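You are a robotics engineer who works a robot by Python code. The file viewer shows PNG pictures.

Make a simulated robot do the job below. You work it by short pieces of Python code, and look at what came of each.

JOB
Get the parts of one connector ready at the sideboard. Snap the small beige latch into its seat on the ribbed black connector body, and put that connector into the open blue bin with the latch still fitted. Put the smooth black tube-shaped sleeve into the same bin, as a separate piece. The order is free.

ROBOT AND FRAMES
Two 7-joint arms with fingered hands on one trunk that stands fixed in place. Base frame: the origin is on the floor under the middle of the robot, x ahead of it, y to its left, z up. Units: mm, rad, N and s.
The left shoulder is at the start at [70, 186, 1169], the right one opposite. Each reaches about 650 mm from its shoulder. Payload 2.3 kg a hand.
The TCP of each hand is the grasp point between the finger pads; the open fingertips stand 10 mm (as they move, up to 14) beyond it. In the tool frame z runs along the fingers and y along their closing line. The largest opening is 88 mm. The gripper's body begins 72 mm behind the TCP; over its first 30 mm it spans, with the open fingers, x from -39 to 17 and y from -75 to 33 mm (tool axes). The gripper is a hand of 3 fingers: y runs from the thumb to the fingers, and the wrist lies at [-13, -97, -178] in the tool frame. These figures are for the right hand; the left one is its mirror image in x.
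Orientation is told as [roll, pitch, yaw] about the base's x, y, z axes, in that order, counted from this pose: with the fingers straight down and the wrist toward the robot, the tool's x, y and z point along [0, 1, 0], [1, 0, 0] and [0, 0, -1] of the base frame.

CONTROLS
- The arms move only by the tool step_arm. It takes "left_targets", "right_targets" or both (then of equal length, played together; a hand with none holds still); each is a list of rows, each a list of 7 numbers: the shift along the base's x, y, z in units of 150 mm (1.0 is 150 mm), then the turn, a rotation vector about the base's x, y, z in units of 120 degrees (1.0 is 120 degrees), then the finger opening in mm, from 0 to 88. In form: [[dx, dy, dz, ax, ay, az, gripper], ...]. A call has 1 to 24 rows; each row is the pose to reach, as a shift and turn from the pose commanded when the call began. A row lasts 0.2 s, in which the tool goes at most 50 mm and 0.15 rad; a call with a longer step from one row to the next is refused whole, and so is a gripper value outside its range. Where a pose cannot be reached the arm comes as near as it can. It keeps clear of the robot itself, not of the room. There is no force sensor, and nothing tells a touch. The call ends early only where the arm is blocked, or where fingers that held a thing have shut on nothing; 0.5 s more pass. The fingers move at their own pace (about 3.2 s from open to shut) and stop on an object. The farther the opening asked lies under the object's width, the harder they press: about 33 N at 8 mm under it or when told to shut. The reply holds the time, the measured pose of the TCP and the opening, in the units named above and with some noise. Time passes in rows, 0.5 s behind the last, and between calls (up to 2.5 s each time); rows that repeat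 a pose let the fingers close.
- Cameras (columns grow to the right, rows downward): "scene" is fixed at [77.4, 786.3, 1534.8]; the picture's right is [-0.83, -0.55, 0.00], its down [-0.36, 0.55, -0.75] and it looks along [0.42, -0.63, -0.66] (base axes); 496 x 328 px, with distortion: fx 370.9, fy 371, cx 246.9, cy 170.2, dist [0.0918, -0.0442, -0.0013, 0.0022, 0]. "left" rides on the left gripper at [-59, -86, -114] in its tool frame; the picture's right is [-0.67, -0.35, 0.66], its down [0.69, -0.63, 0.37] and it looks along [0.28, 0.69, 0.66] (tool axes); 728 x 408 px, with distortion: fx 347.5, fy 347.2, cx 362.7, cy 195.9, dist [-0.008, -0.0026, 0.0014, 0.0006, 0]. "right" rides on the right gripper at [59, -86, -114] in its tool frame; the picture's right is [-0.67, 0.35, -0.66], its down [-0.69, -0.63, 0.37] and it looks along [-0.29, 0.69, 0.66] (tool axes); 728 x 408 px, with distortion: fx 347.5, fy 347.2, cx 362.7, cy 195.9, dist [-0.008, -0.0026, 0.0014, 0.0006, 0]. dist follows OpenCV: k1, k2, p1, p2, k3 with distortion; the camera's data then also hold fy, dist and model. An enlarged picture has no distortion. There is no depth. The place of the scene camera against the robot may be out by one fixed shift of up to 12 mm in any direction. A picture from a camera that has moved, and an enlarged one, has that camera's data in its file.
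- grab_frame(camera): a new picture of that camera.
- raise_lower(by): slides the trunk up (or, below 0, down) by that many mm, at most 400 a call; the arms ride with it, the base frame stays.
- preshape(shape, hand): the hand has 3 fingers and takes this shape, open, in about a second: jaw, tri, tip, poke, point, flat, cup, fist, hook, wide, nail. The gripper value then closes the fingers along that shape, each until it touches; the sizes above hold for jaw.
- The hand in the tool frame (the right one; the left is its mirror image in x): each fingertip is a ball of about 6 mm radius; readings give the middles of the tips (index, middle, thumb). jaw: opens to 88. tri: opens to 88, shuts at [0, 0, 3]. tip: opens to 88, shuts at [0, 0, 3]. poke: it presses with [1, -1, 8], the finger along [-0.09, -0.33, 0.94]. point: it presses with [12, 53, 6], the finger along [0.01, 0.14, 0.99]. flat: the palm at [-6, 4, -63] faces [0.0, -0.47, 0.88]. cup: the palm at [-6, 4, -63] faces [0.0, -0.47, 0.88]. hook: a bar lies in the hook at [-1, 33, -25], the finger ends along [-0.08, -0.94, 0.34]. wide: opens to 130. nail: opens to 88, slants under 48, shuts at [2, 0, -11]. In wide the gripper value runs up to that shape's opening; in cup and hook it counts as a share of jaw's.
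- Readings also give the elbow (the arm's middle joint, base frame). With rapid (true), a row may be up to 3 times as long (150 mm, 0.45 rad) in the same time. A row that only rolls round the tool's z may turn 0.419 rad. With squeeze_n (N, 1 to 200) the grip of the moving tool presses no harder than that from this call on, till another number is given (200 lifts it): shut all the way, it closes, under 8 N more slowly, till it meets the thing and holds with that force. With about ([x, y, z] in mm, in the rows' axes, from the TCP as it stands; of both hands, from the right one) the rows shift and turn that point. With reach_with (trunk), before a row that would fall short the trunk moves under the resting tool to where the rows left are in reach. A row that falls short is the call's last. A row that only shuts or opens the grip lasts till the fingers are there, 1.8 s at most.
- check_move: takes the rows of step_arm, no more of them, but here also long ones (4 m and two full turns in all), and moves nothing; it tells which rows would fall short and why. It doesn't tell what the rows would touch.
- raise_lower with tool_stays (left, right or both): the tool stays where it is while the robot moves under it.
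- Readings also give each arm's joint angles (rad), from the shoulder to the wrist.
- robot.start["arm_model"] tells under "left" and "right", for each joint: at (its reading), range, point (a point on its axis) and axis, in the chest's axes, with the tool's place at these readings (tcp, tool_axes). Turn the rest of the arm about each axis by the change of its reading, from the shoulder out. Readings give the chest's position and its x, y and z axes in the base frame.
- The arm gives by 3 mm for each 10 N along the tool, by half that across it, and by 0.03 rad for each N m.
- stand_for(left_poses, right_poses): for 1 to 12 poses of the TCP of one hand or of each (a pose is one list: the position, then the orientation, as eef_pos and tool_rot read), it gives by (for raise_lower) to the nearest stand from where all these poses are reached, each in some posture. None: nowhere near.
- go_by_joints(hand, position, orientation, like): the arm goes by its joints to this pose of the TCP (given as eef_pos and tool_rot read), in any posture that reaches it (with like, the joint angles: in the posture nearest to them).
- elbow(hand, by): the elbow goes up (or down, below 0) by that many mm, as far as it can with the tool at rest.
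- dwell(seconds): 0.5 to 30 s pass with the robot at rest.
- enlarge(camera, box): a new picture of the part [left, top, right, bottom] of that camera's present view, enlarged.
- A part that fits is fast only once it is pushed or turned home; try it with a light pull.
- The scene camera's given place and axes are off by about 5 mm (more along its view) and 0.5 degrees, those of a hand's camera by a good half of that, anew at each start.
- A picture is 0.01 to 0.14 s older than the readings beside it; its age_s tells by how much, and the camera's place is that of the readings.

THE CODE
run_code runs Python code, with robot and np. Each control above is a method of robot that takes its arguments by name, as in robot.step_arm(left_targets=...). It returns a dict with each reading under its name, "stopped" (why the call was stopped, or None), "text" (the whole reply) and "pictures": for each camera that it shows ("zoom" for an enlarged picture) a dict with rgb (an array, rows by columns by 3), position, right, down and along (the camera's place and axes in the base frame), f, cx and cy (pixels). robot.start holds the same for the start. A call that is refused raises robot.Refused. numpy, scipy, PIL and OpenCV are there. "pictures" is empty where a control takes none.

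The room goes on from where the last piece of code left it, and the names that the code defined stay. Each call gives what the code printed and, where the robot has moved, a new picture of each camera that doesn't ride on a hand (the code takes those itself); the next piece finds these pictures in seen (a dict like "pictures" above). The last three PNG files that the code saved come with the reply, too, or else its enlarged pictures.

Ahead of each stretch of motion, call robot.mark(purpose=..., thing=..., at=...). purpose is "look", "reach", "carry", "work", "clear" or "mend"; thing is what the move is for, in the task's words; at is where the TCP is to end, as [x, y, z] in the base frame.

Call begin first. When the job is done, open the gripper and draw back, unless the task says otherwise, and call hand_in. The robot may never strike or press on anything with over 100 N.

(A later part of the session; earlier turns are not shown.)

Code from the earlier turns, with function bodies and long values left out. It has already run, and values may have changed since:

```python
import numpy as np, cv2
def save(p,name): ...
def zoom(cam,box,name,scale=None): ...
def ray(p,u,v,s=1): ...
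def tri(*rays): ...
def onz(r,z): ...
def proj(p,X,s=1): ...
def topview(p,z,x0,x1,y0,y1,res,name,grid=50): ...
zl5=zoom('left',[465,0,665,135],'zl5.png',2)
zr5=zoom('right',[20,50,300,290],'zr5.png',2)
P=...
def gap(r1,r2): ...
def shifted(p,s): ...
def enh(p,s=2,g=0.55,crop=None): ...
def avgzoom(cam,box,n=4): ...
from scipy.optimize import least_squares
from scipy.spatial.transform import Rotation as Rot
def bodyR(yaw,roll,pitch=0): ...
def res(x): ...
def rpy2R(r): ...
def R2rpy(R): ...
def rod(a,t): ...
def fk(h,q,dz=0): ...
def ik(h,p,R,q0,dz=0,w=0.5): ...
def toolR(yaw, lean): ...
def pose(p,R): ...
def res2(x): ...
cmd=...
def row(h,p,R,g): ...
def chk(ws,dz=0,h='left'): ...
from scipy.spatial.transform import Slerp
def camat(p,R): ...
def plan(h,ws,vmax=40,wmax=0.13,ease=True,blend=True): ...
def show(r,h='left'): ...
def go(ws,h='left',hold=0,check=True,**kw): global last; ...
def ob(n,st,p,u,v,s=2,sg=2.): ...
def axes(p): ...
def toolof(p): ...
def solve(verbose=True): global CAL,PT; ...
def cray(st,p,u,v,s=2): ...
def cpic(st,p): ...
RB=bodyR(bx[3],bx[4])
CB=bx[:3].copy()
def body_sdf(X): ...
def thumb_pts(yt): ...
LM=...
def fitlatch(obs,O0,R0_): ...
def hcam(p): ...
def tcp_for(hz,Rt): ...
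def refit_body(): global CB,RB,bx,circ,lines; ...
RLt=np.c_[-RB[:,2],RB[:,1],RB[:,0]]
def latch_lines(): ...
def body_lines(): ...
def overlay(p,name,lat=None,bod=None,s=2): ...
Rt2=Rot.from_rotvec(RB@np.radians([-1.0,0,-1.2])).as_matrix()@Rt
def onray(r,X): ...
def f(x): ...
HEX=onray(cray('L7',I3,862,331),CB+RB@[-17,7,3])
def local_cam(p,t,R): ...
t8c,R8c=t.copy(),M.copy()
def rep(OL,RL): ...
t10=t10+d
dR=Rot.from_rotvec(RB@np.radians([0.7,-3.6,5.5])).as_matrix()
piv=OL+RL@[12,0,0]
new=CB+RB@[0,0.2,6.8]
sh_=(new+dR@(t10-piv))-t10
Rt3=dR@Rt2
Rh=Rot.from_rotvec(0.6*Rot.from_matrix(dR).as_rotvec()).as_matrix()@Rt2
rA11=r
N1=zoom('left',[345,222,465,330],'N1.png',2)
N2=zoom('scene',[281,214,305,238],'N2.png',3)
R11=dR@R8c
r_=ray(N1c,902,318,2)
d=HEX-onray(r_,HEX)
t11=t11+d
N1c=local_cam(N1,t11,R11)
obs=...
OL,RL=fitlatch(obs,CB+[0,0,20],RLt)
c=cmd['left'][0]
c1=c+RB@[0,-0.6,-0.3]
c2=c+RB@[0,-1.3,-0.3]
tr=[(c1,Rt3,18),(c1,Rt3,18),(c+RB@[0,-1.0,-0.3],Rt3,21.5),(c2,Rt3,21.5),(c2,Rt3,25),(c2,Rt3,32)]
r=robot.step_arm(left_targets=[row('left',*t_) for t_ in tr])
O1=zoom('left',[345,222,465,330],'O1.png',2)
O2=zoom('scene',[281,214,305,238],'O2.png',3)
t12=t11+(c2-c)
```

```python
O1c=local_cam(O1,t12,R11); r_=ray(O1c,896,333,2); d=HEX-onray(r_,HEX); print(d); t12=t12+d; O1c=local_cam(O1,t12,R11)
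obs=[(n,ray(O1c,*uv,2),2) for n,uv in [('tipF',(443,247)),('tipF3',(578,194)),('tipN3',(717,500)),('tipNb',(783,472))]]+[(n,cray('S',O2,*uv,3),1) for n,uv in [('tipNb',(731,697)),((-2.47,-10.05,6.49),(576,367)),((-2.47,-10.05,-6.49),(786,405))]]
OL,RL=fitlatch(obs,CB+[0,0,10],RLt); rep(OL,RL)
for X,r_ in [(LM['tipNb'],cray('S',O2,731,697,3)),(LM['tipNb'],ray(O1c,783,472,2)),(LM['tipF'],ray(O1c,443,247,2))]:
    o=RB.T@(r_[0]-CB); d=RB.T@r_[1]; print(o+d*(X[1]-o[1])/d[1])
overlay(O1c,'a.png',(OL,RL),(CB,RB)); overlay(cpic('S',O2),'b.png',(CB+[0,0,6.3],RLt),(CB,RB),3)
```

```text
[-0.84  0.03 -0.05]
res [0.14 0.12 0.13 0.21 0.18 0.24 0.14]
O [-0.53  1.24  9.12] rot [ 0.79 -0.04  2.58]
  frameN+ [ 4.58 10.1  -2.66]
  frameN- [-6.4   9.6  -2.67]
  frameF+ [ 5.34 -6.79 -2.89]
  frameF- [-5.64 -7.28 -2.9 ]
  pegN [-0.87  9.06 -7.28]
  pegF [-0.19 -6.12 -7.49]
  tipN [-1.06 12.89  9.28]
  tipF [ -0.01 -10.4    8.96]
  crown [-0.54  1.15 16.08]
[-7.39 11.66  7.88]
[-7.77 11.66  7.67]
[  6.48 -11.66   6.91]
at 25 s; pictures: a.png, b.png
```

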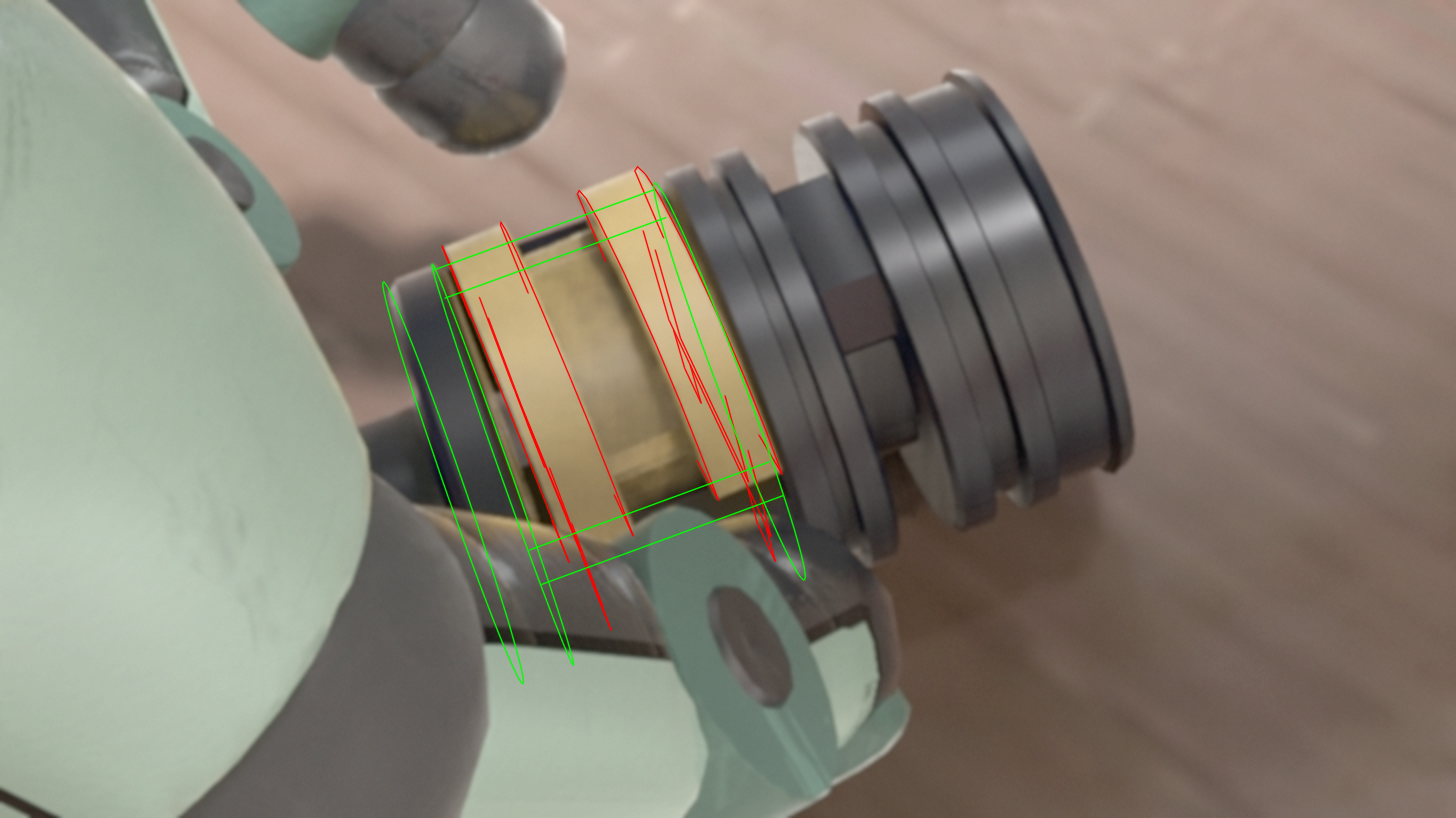

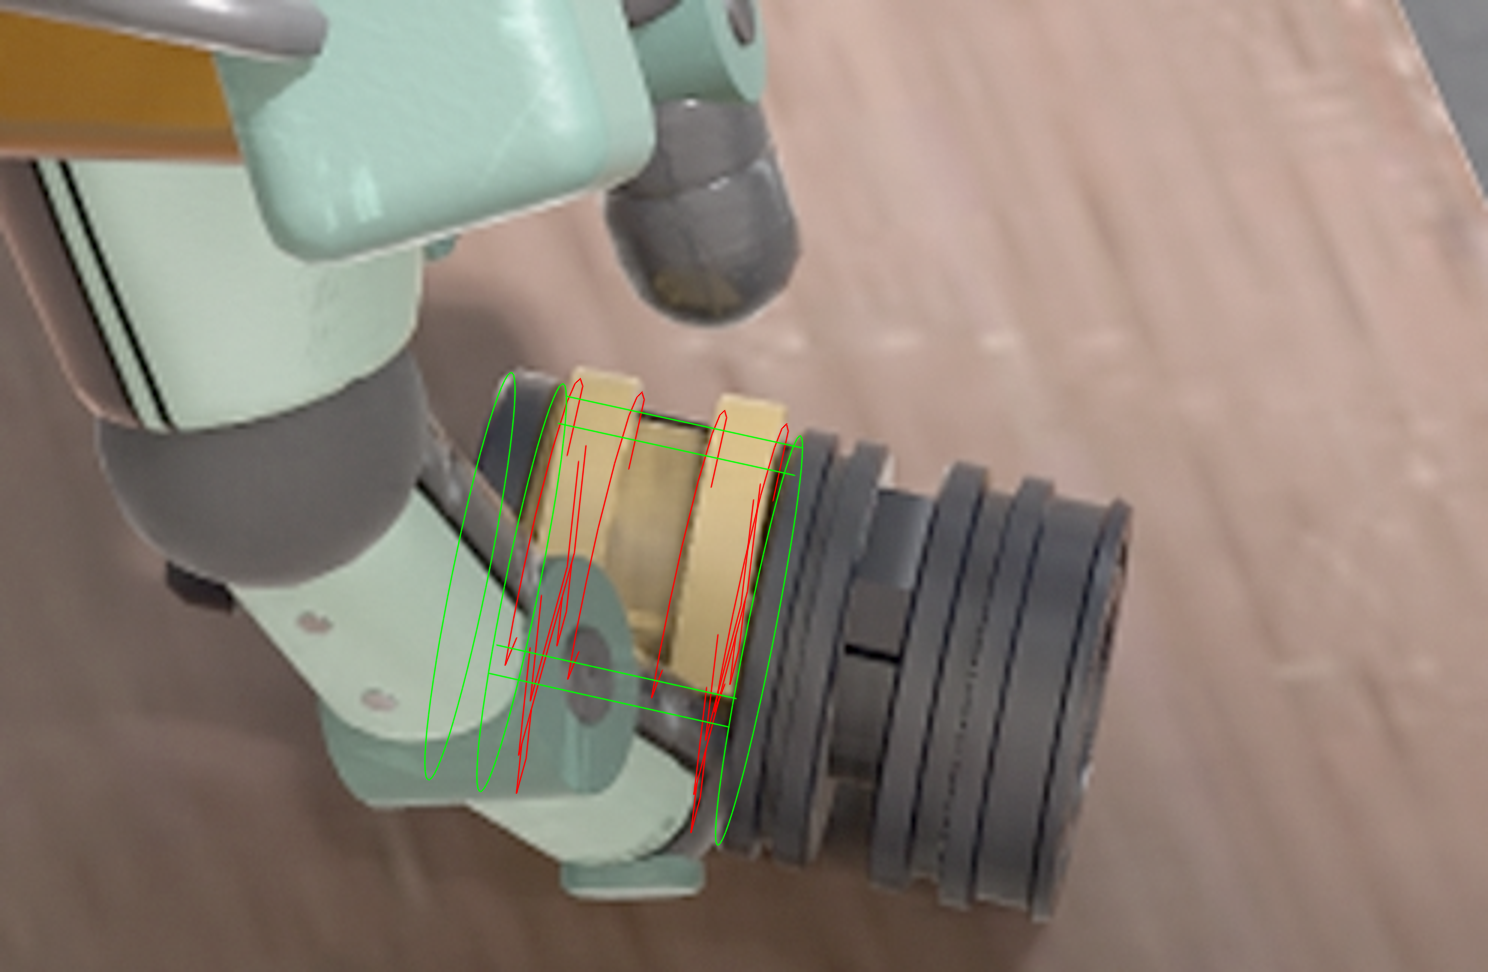

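```python
offs=t12-cmd['left'][0]; print(offs)
Rv=toolR(-73.1,3)
tv=CB+[0,0,24.5]-Rv@[0,-0.3,2.8]
robot.mark(purpose='work',thing='small beige latch (press it home in the connector body)',at=[float(v) for v in tv-[0,0,9]])
c=cmd['left'][0]; c2=tv-offs
sl=Slerp([0,1],Rot.from_matrix([Rt3,Rv]))
tr=[(c+[0,0,6],sl(.08).as_matrix(),32),(c+(c2-c)*[.3,.3,1],sl(.3).as_matrix(),30),(c+(c2-c)*[.6,.6,1.05],sl(.55).as_matrix(),4),(c+(c2-c)*[.85,.85,1.05],sl(.8).as_matrix(),4),(c2,Rv,4),(c2,Rv,4),(c2,Rv,4)]
rows=[row('left',*t_) for t_ in tr]; print(robot.check_move(left_targets=rows)['text'])
r=robot.step_arm(left_targets=rows,squeeze_n=200); cmd['left']=[c2,Rv,4]; show(r); print(r['text'] if r['stopped'] else ''); rA13=r
P1=zoom('left',[345,222,475,335],'P1.png',2)
P2=zoom('scene',[281,214,305,238],'P2.png',3)
print(RB.T@(toolof(P1)[0]-CB))
```

```text
[-2.14 -2.69  0.67]
every row is in reach
left fingertips at the last pose, as now bent (base frame): [[328.0, 205.0, 838.0], [330.0, 231.0, 882.0], [316.0, 247.0, 840.0]]
stopped: None | pos [322.7, 224.5, 842.4] rot [-0.056, 0.003, -1.277] gap 4.7 
 tips [[-1.3, 7.7, 3.1], [7.1, -3.4, -39.8], [-0.4, -9.2, 2.1]] 
 q [1.852, 0.159, -0.464, 1.768, -1.672, 1.054, 0.178] elbow [289.8, 232.1, 1214.8] chest [5.2, 1.5, 1169.5]

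P1.png (409, 728, 3) {'position': array([246.9, 293.5, 959.7]), 'right': array([-0.78,  0.13, -0.62]), 'down': array([ 0.45,  0.8 , -0.4 ]), 'along': array([ 0.44, -0.59, -0.68]), 'f': 1255.6, 'cx': 193.0, 'cy': -94.2, 'age_s': 0.046}
P2.png (324, 496, 3) {'position': array([  77.4,  786.3, 1534.8]), 'right': array([-0.83, -0.55,  0.  ]), 'down': array([-0.36,  0.55, -0.75]), 'along': array([ 0.42, -0.63, -0.66]), 'f': 5022.4, 'cx': -373.5, 'cy': -590.9, 'age_s': 0.04}
[ 2.01  0.59 28.16]
at 28 s; pictures: scene, P1.png, P2.png
```

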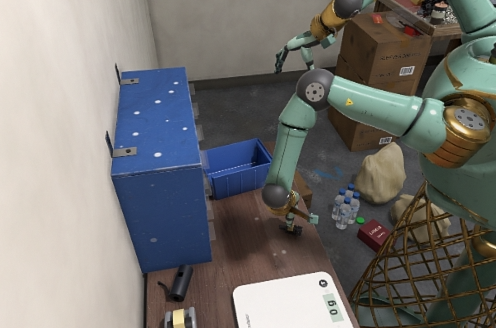

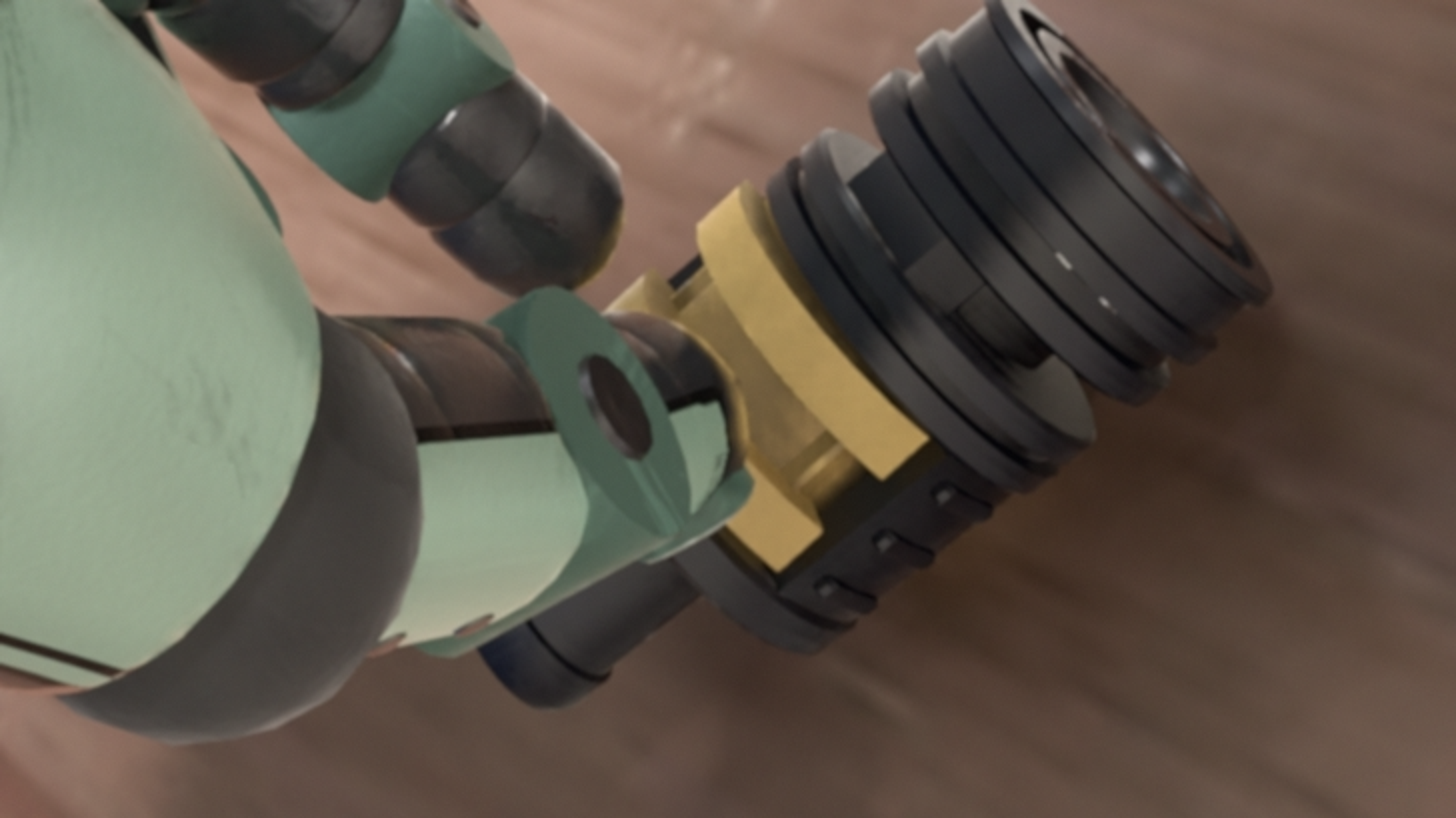

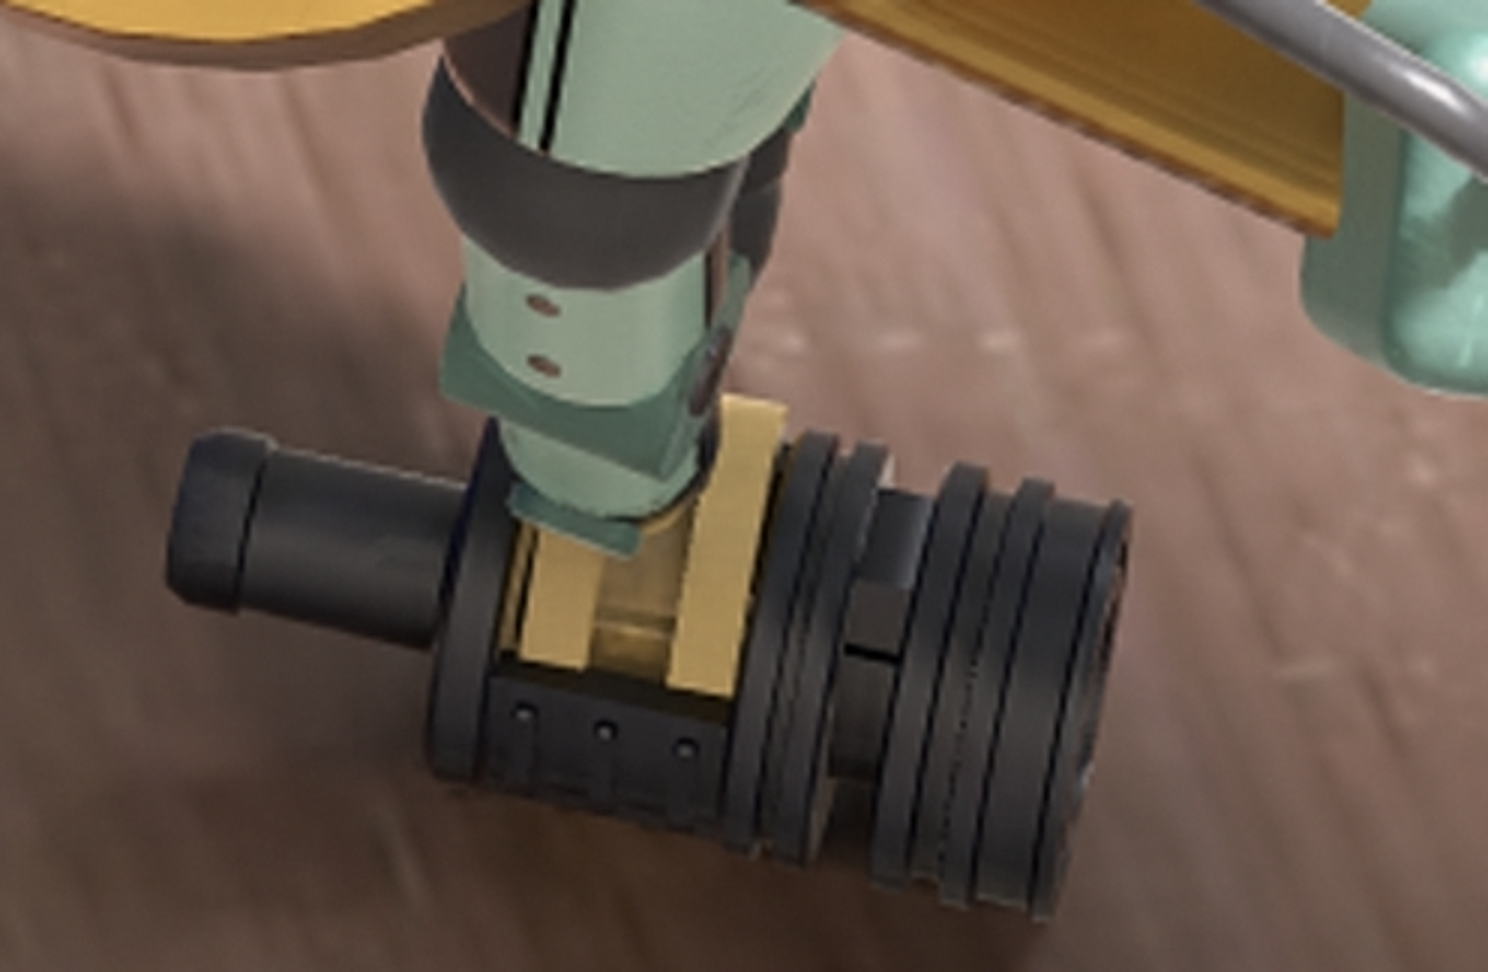

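```python
def locate(p,K,t0=None,s0=1.0,extra=()):
    tm,Rm=toolof(p); q=hcam(p); t0=tm if t0 is None else t0
    def f(x):
        out=[(tm+x-t0)/s0]
        for X,uv in K:
            o,d=ray(q,*uv,2); out.append(np.cross(X-(o+x),d)/.15)
        for Xt,(o,d) in extra: out.append(np.cross(tm+x+Rm@Xt-o,d)/.4)
        return np.concatenate(out)
    r=least_squares(f,np.zeros(3)); print('loc',r.x,np.abs(r.fun).max()); return tm+r.x,Rm
t13,R13=locate(P1,[(PT['wno'],(778,589)),(PT['br1'],(826,588)),(PT['br3'],(942,495))],t0=toolof(P1)[0]+[0,-.5,.5])
print([RB.T@(t13+R13@np.array(rA13['left_fingertips'][i])-CB) for i in (0,2)])
P1c=local_cam(P1,t13,R13)
for a,b in [((779,573),(520,660)),((823,530),(585,668)),((886,480),(667,685)),((929,438),(731,697)),((615,406),(708,372))]:
    x,e=tri(ray(P1c,*a,2),cray('S',P2,*b,3)); print(RB.T@(x-CB),e,R13.T@(x-t13))
print(proj(P1c,[t13+R13@np.array(rA13['left_fingertips'][i]) for i in (0,2)],2))
```

```text
loc [ 0.1  -0.82  0.58] 0.6952019067637139
[array([ 0.38, -7.93, 25.74]), array([ 1.37,  8.97, 26.65])]
[ 5.68 11.63  7.02] [0.09, 0.09] [  4.99 -11.91  21.45]
[ 1.71 11.14  6.97] [0.03, 0.03] [  1.02 -11.42  21.73]
[-3.44 10.96  6.72] [0.1, 0.1] [ -4.1  -11.22  22.25]
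[-7.29 10.47  6.43] [0.03, 0.03] [ -7.93 -10.73  22.76]
[-4.32 17.1  42.83] [0.08, 0.08] [ -7.   -17.27 -13.76]
[[550.68 209.82]
 [642.67 424.91]]
at 28 s; pictures: none, as the robot has not moved
```

```python
c=cmd['left'][0]; cH=c+RB@[-1.1,-0.6,0]
tr=[(cH+[0,0,-d],Rv,4) for d in (4,7.5,10,12,14,14)]
rows=[row('left',*t_) for t_ in tr]
r=robot.step_arm(left_targets=rows); cmd['left']=list(tr[-1]); show(r); print(r['text'] if r['stopped'] else ''); rA14=r
Q1=zoom('left',[345,207,475,320],'Q1.png',2)
Q2=zoom('scene',[281,214,305,238],'Q2.png',3)
print(RB.T@(toolof(Q1)[0]-CB))
```

```text
stopped: None | pos [321.5, 224.9, 831.3] rot [-0.054, 0.001, -1.275] gap 4.8 
 tips [[-1.3, 7.7, 3.1], [7.1, -3.4, -39.8], [-0.3, -9.2, 3.5]] 
 q [1.806, 0.168, -0.443, 1.735, -1.651, 1.042, 0.166] elbow [294.3, 233.8, 1201.7] chest [4.7, 1.1, 1169.2]

Q1.png (409, 728, 3) {'position': array([246.6, 291.5, 947.9]), 'right': array([-0.78,  0.13, -0.62]), 'down': array([ 0.45,  0.8 , -0.4 ]), 'along': array([ 0.44, -0.59, -0.68]), 'f': 1255.6, 'cx': 193.0, 'cy': -39.9, 'age_s': 0.024}
Q2.png (324, 496, 3) {'position': array([  77.4,  786.3, 1534.8]), 'right': array([-0.83, -0.55,  0.  ]), 'down': array([-0.36,  0.55, -0.75]), 'along': array([ 0.42, -0.63, -0.66]), 'f': 5022.4, 'cx': -373.5, 'cy': -590.9, 'age_s': 0.019}
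[ 1.67 -1.02 16.42]
at 30 s; pictures: scene, Q1.png, Q2.png
```

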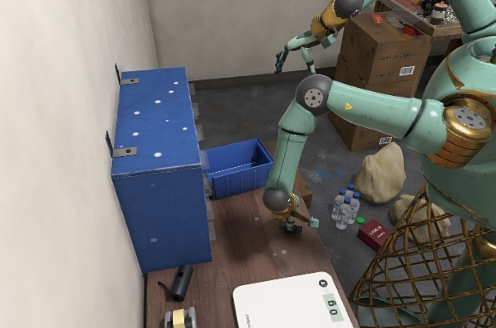

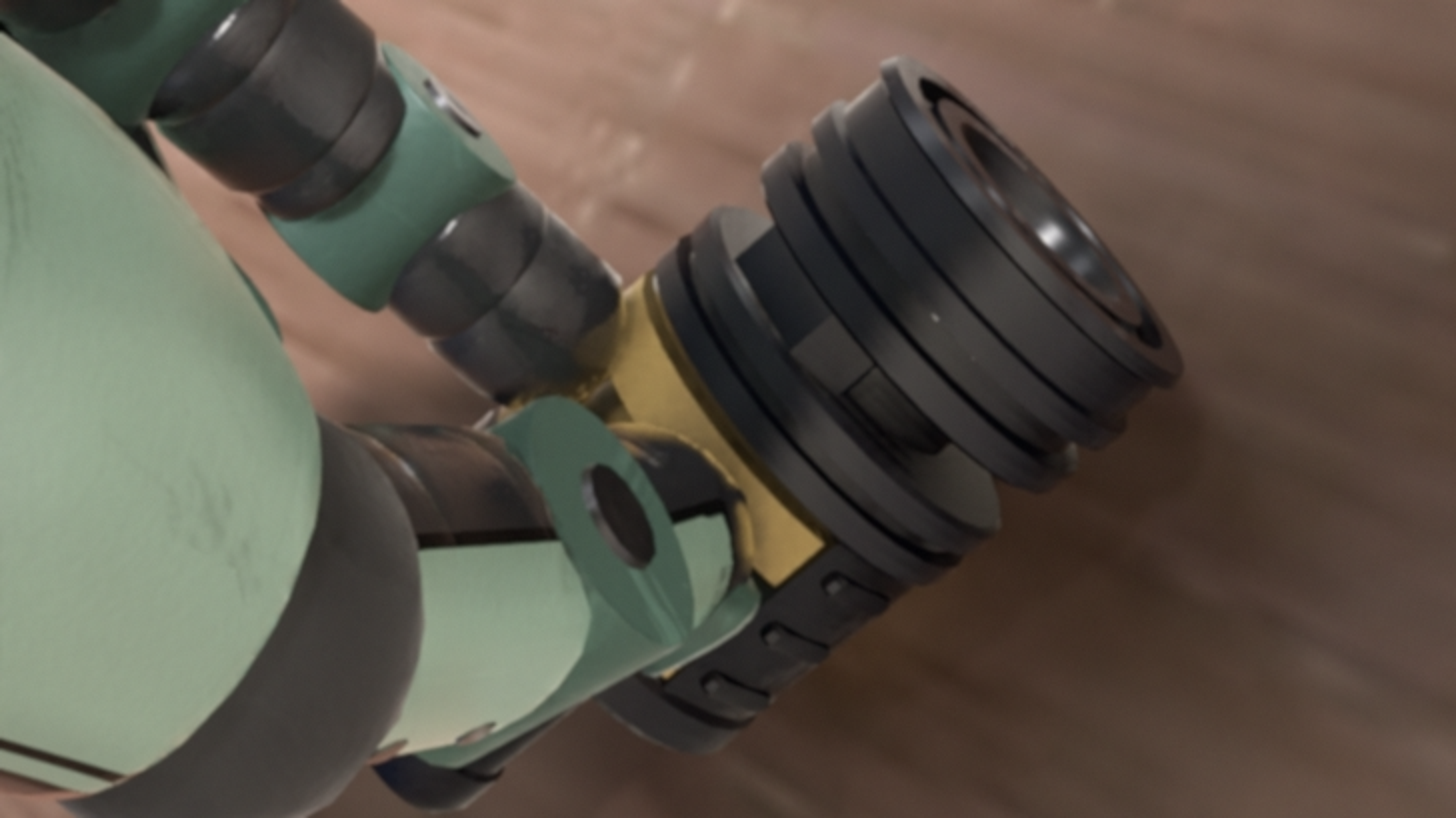

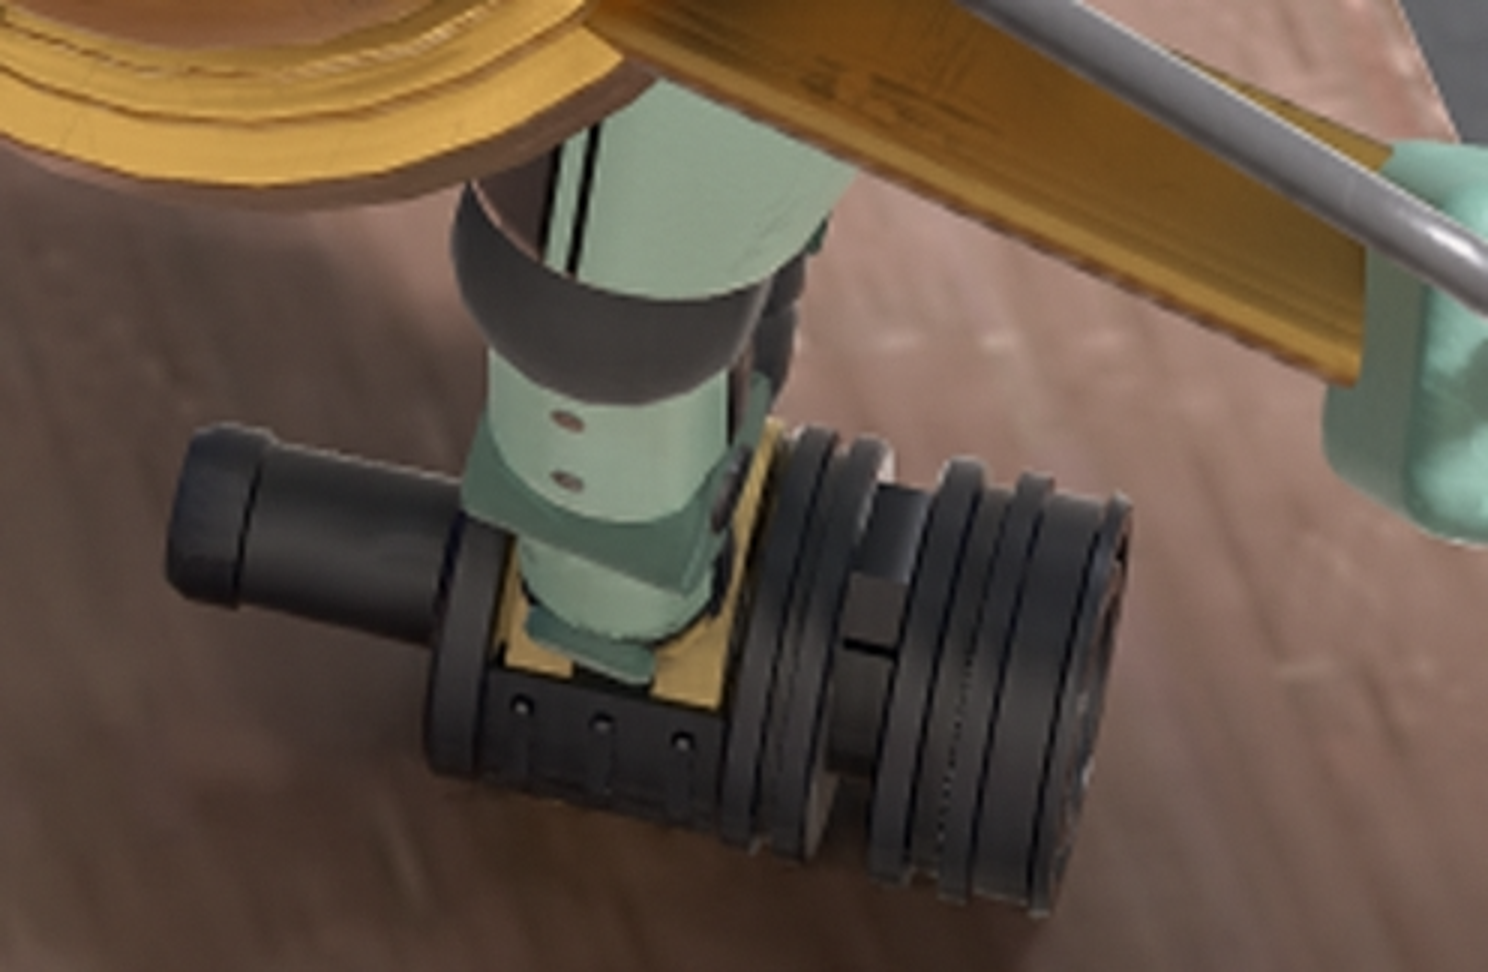

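```python
tr=[(cH+[0,0,-d],Rv,4) for d in (16,18,18)]
r=robot.step_arm(left_targets=[row('left',*t_) for t_ in tr]); cmd['left']=list(tr[-1]); show(r); print(r['text'] if r['stopped'] else '')
R2_=zoom('scene',[281,214,305,238],'R2.png',3)
if not r['stopped']:
    tr=[(cH+[0,0,-12],Rv,4),(cH+[0,0,-6],Rv,4),(cH+[0,0,-4],Rv,40),(cH+[0,0,-3],Rv,40)]
    r=robot.step_arm(left_targets=[row('left',*t_) for t_ in tr]); cmd['left']=list(tr[-1]); show(r); print(r['text'] if r['stopped'] else ''); rA15=r
    S1=zoom('left',[345,215,475,328],'S1.png',2)
    S2=zoom('scene',[281,214,305,238],'S2.png',3)
```

```text
stopped: None | pos [322.1, 224.2, 830.2] rot [-0.05, -0.001, -1.277] gap 6.3 
 tips [[-1.1, 9.7, 4.9], [7.1, -3.4, -39.8], [-0.2, -9.7, 2.0]] 
 q [1.796, 0.171, -0.442, 1.719, -1.651, 1.045, 0.171] elbow [295.2, 234.3, 1199.8] chest [2.8, 0.4, 1169.7]

R2.png (324, 496, 3) {'position': array([  77.4,  786.3, 1534.8]), 'right': array([-0.83, -0.55,  0.  ]), 'down': array([-0.36,  0.55, -0.75]), 'along': array([ 0.42, -0.63, -0.66]), 'f': 5022.4, 'cx': -373.5, 'cy': -590.9, 'age_s': 0.021}
stopped: None | pos [322.9, 224.1, 838.4] rot [-0.054, 0.001, -1.277] gap 36.3 
 tips [[-0.1, 25.2, 3.8], [7.1, -3.4, -39.8], [-0.1, -25.7, 1.9]] 
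 q [1.843, 0.161, -0.459, 1.77, -1.662, 1.051, 0.164] elbow [290.7, 228.9, 1209.6] chest [5.7, 2.8, 1169.6]

S1.png (409, 728, 3) {'position': array([245.8, 292.9, 956.4]), 'right': array([-0.77,  0.13, -0.62]), 'down': array([ 0.45,  0.8 , -0.4 ]), 'along': array([ 0.44, -0.59, -0.68]), 'f': 1255.6, 'cx': 193.0, 'cy': -69.1, 'age_s': 0.031}
S2.png (324, 496, 3) {'position': array([  77.4,  786.3, 1534.8]), 'right': array([-0.83, -0.55,  0.  ]), 'down': array([-0.36,  0.55, -0.75]), 'along': array([ 0.42, -0.63, -0.66]), 'f': 5022.4, 'cx': -373.5, 'cy': -590.9, 'age_s': 0.025}
at 33 s; pictures: scene, R2.png, S1.png, S2.png
```

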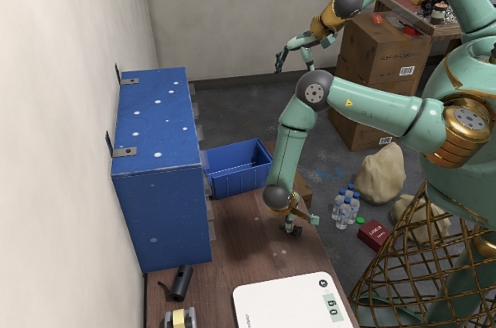

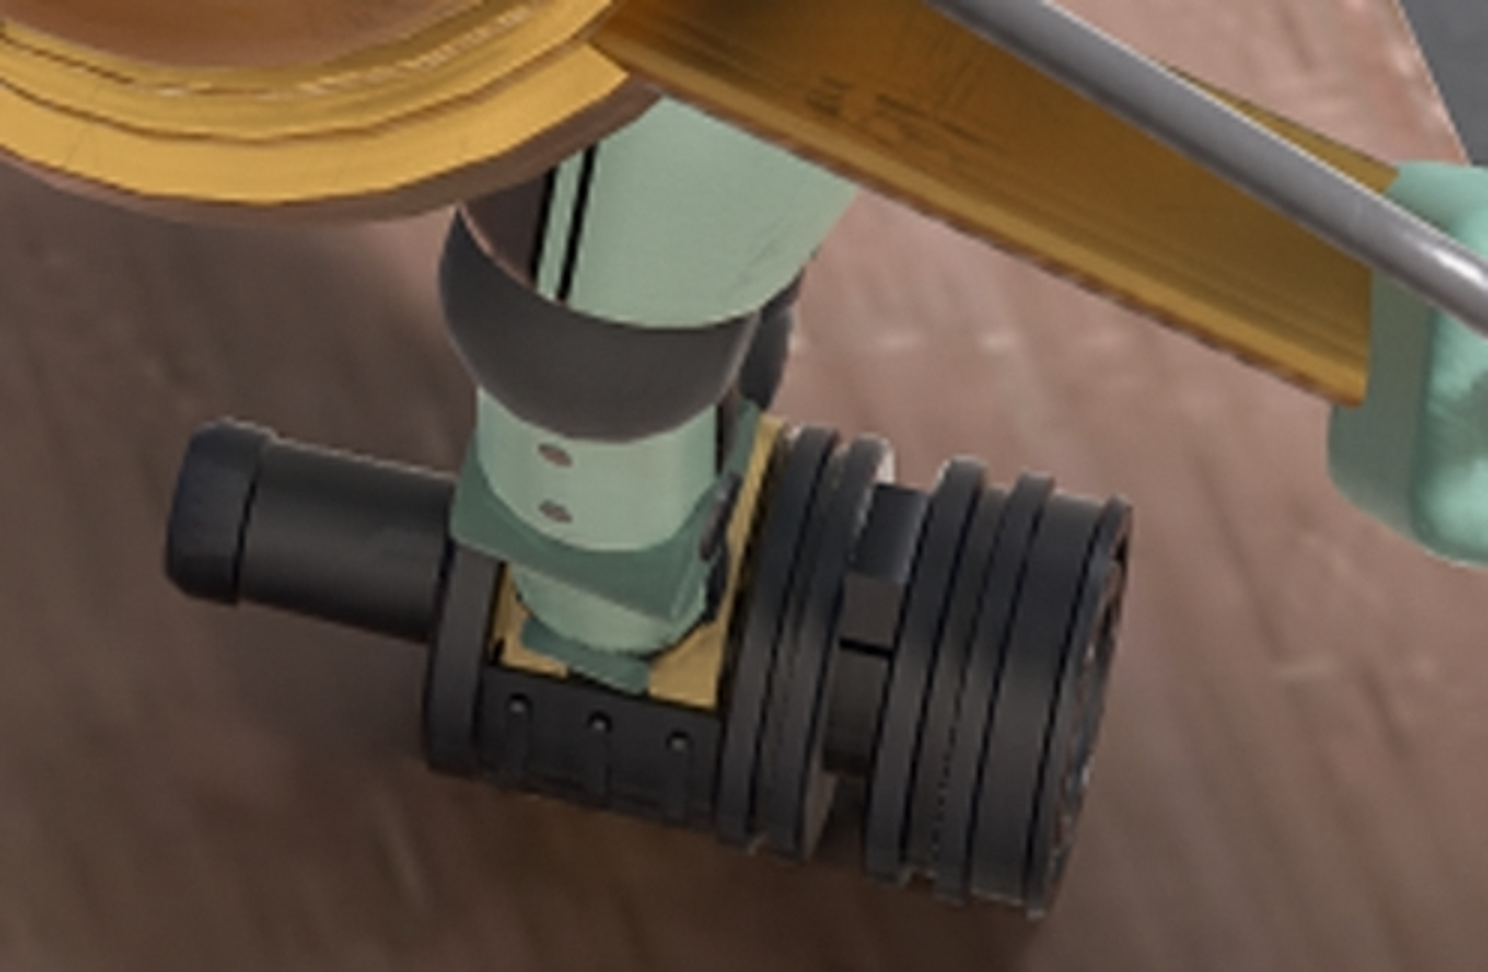

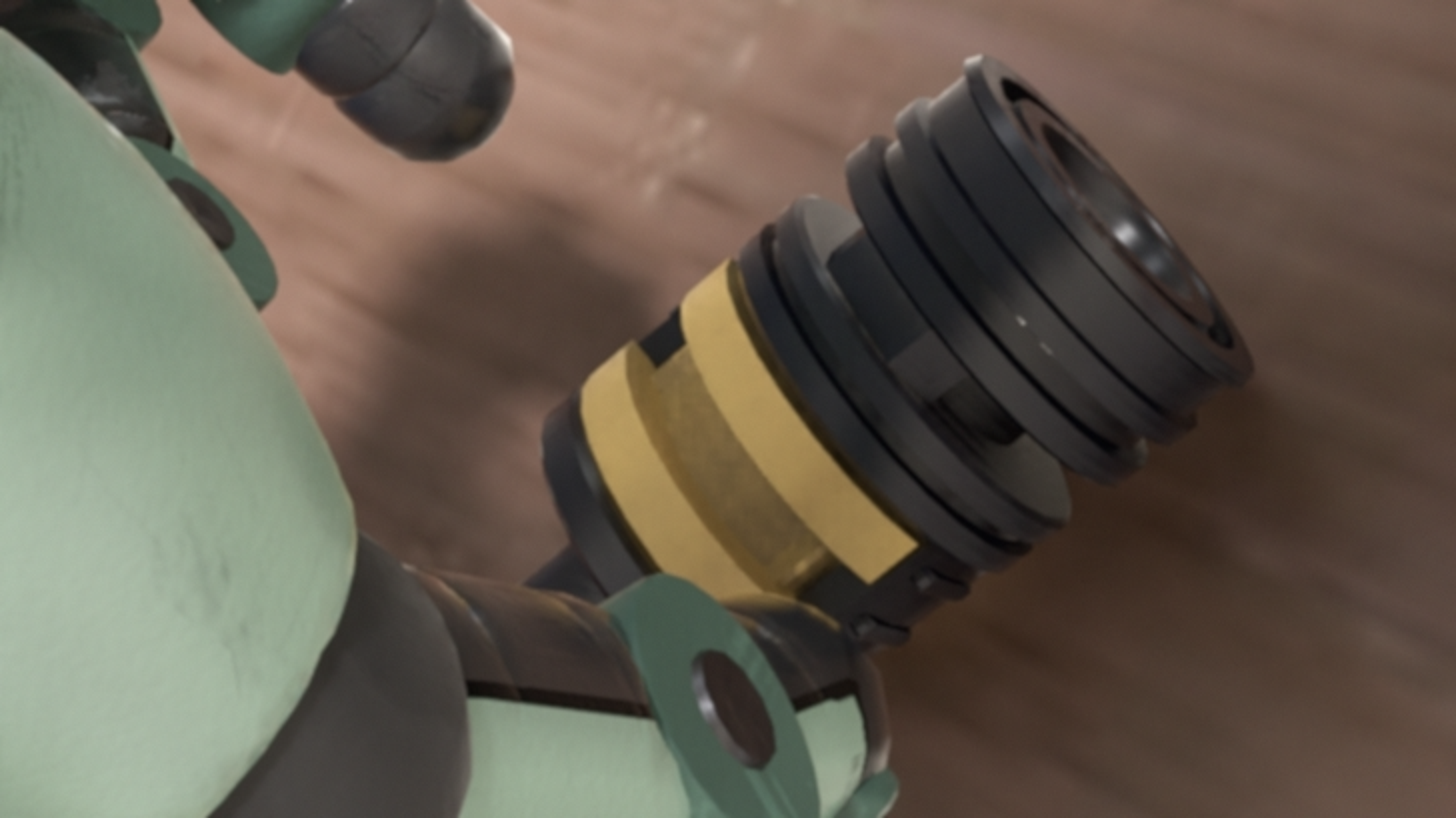

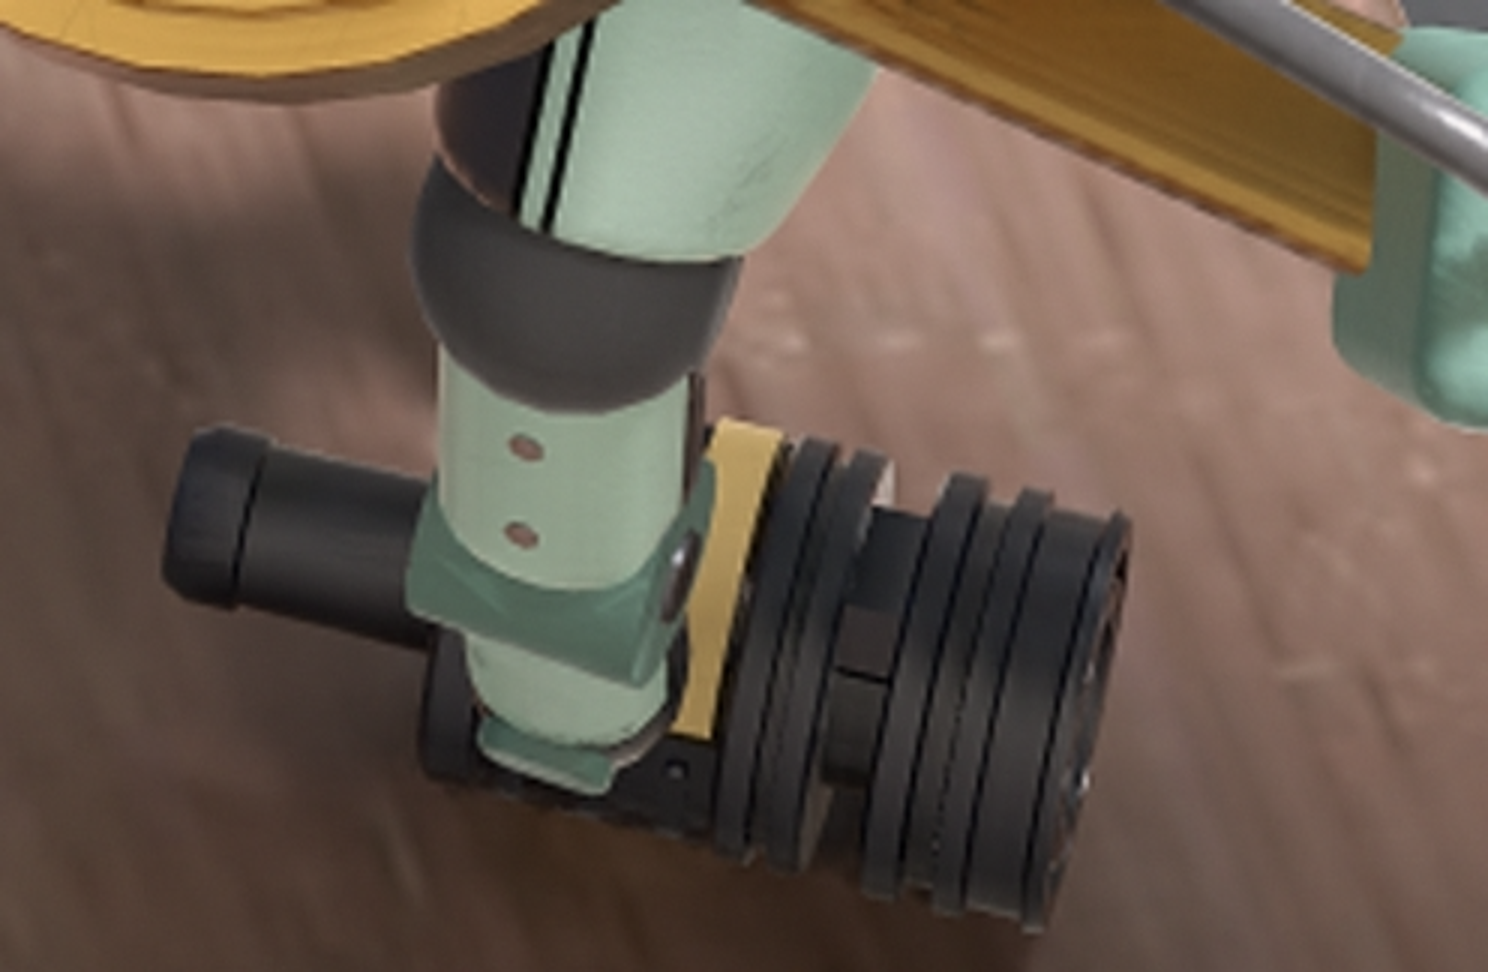

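```python
cg=cH+RB@[-10.8,1.1,-26.3]
robot.mark(purpose='reach',thing='ribbed black connector with its latch',at=[float(v) for v in cg])
r=robot.preshape(shape='jaw',hand='left'); show(r)
Rg=toolR(-73.8,0); c=cmd['left'][0]; sl=Slerp([0,1],Rot.from_matrix([Rv,Rg]))
tr=[(c+(cg-c)*s,sl(s).as_matrix(),38) for s in (.12,.35,.6,.8,.93,1)]
r=robot.step_arm(left_targets=[row('left',*t_) for t_ in tr]); cmd['left']=list(tr[-1]); show(r); print(r['text'] if r['stopped'] else ''); rA16=r
T1=zoom('left',[315,190,475,330],'T1.png',2)
T2=zoom('scene',[278,212,310,246],'T2.png',2)
print(RB.T@(toolof(T1)[0]-CB))
```

```text
stopped: None | pos [322.7, 224.1, 838.3] rot [-0.053, 0.0, -1.276] gap 84.8 
 tips [[-4.5, 48.2, 3.0], [10.3, 45.4, 3.6], [0.2, -49.6, 1.0]] 
 q [1.843, 0.161, -0.459, 1.772, -1.66, 1.051, 0.162] elbow [292.0, 232.0, 1209.7] chest [5.6, 3.0, 1169.6]
stopped: None | pos [312.1, 221.9, 815.1] rot [0.001, -0.004, -1.289] gap 36.9 
 tips [[-5.0, 23.8, 2.7], [8.7, 25.4, 3.8], [-0.3, -25.4, 1.8]] 
 q [1.772, 0.201, -0.407, 1.792, -1.557, 1.009, -0.019] elbow [290.0, 239.5, 1190.6] chest [5.5, 2.9, 1169.6]

T1.png (409, 728, 3) {'position': array([230.7, 289.3, 930.2]), 'right': array([-0.74,  0.15, -0.66]), 'down': array([ 0.48,  0.79, -0.37]), 'along': array([ 0.47, -0.59, -0.66]), 'f': 1013.8, 'cx': 269.7, 'cy': 17.2, 'age_s': 0.037}
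T2.png (324, 496, 3) {'position': array([  77.4,  786.3, 1534.8]), 'right': array([-0.83, -0.55,  0.  ]), 'down': array([-0.36,  0.55, -0.75]), 'along': array([ 0.42, -0.63, -0.66]), 'f': 3559.6, 'cx': -202.0, 'cy': -400.0, 'age_s': 0.031}
[-9.2  -0.04  2.23]
at 35 s; pictures: scene, T1.png, T2.png
```

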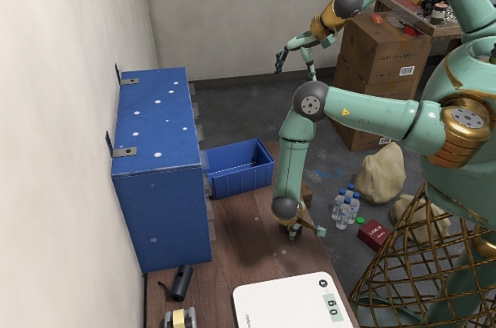

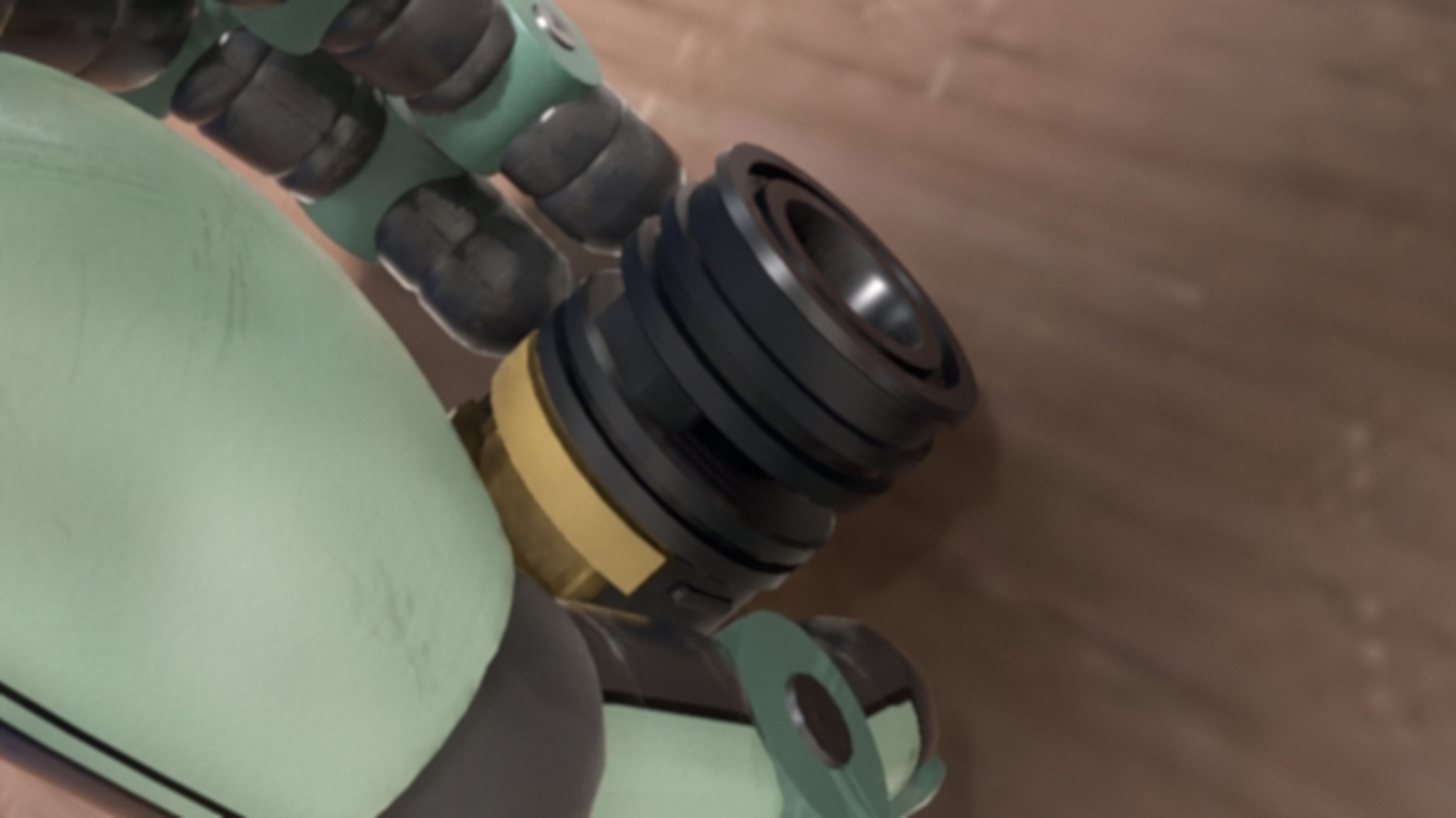

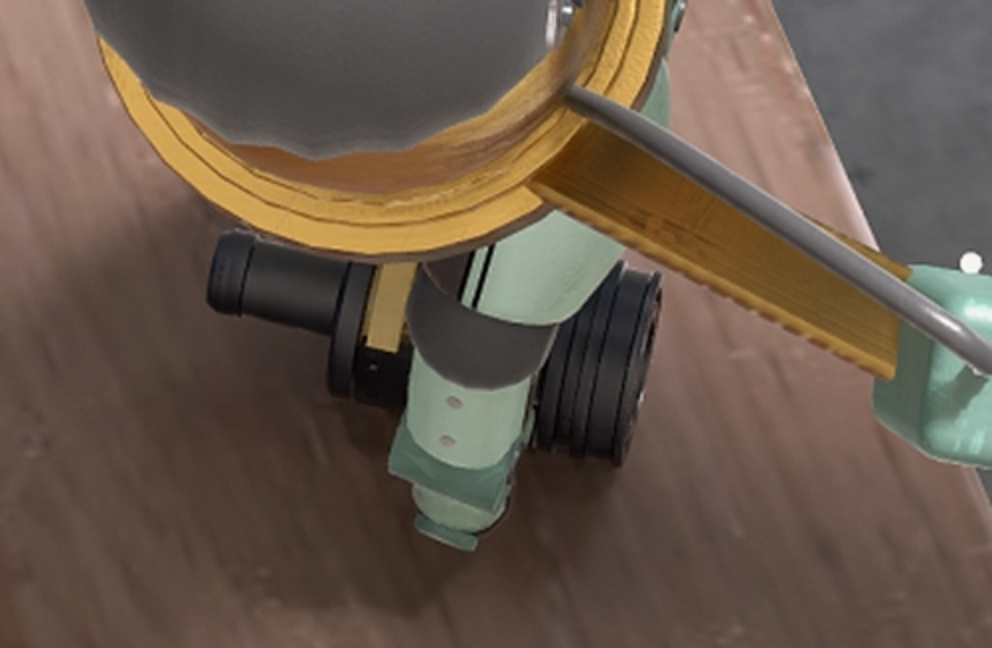

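```python
r=go([(cmd['left'][0],Rg,0)],squeeze_n=7); rA17=r
U1=zoom('left',[315,190,475,330],'U1.png',2)
for k,sts in [('rim near',['L0','R0','S']),('rim far',['L0','R0']),('rim left',['L0','R0','S'])]:
    print(k,tri(*[cray(s,*a) for s,a in zip(sts,P[k])]))
print(onz(cray('R0',zr5,865,615),889), onz(cray('R0',zr5,620,251),804), onz(cray('L0',zl5,375,470),804),tri(cray('R0',zr5,620,251),cray('L0',zl5,375,470)))
B0=np.array([444,99,0.]); bu=np.array([.568,.823,0]); bv=np.array([.823,-.568,0])
x=onz(cray('R0',zr5,600,646),878); print('ledge',(x-B0)@bu)
pb=B0+53*bu+60*bv+[0,0,918]; Rb=toolR(-58,0); c=cmd['left'][0]
ws=[(c+[3,-2,35],Rg,0),(np.array([400,170,915.]),toolR(-64,0),0),(pb,Rb,0)]
tr=plan('left',ws,vmax=32); print(pb,len(tr),robot.check_move(left_targets=[row('left',*t_) for t_ in tr])['text'])
```

```text
1 rows; cmd [311.12 224.88 814.73] [0.0, 0.0, -1.288]
stopped: None | pos [312.0, 222.0, 815.2] rot [0.001, -0.004, -1.289] gap 22.1 
 tips [[-5.2, 15.9, 2.6], [8.2, 16.0, 3.0], [-0.1, -18.2, 1.7]] 
 q [1.772, 0.201, -0.407, 1.792, -1.557, 1.009, -0.019] elbow [290.0, 239.5, 1190.6] chest [5.5, 3.0, 1169.6]
U1.png (409, 728, 3) {'position': array([230.6, 289.4, 930.2]), 'right': array([-0.74,  0.15, -0.66]), 'down': array([ 0.48,  0.79, -0.37]), 'along': array([ 0.47, -0.59, -0.66]), 'f': 1013.8, 'cx': 269.7, 'cy': 17.2, 'age_s': 0.041}
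rim near (array([444.29,  98.82, 889.57]), [0.54, 0.76, 0.45])
rim far (array([640.09, 176.96, 890.71]), [0.58, 0.58])
rim left (array([544.37, 243.5 , 891.29]), [0.73, 0.52, 0.23])
[539.78  31.94 889.  ] [632.76 175.85 804.  ] [634.43 174.5  804.  ] (array([631.21, 175.27, 806.94]), [0.33, 0.33])
ledge 8.3694981014019
[523.48 108.54 918.  ] 11 every row is in reach
left fingertips at the last pose, as now bent (base frame): [[527.0, 90.0, 916.0], [539.0, 98.0, 916.0], [513.0, 122.0, 917.0]]
at 37 s; pictures: scene, U1.png
```

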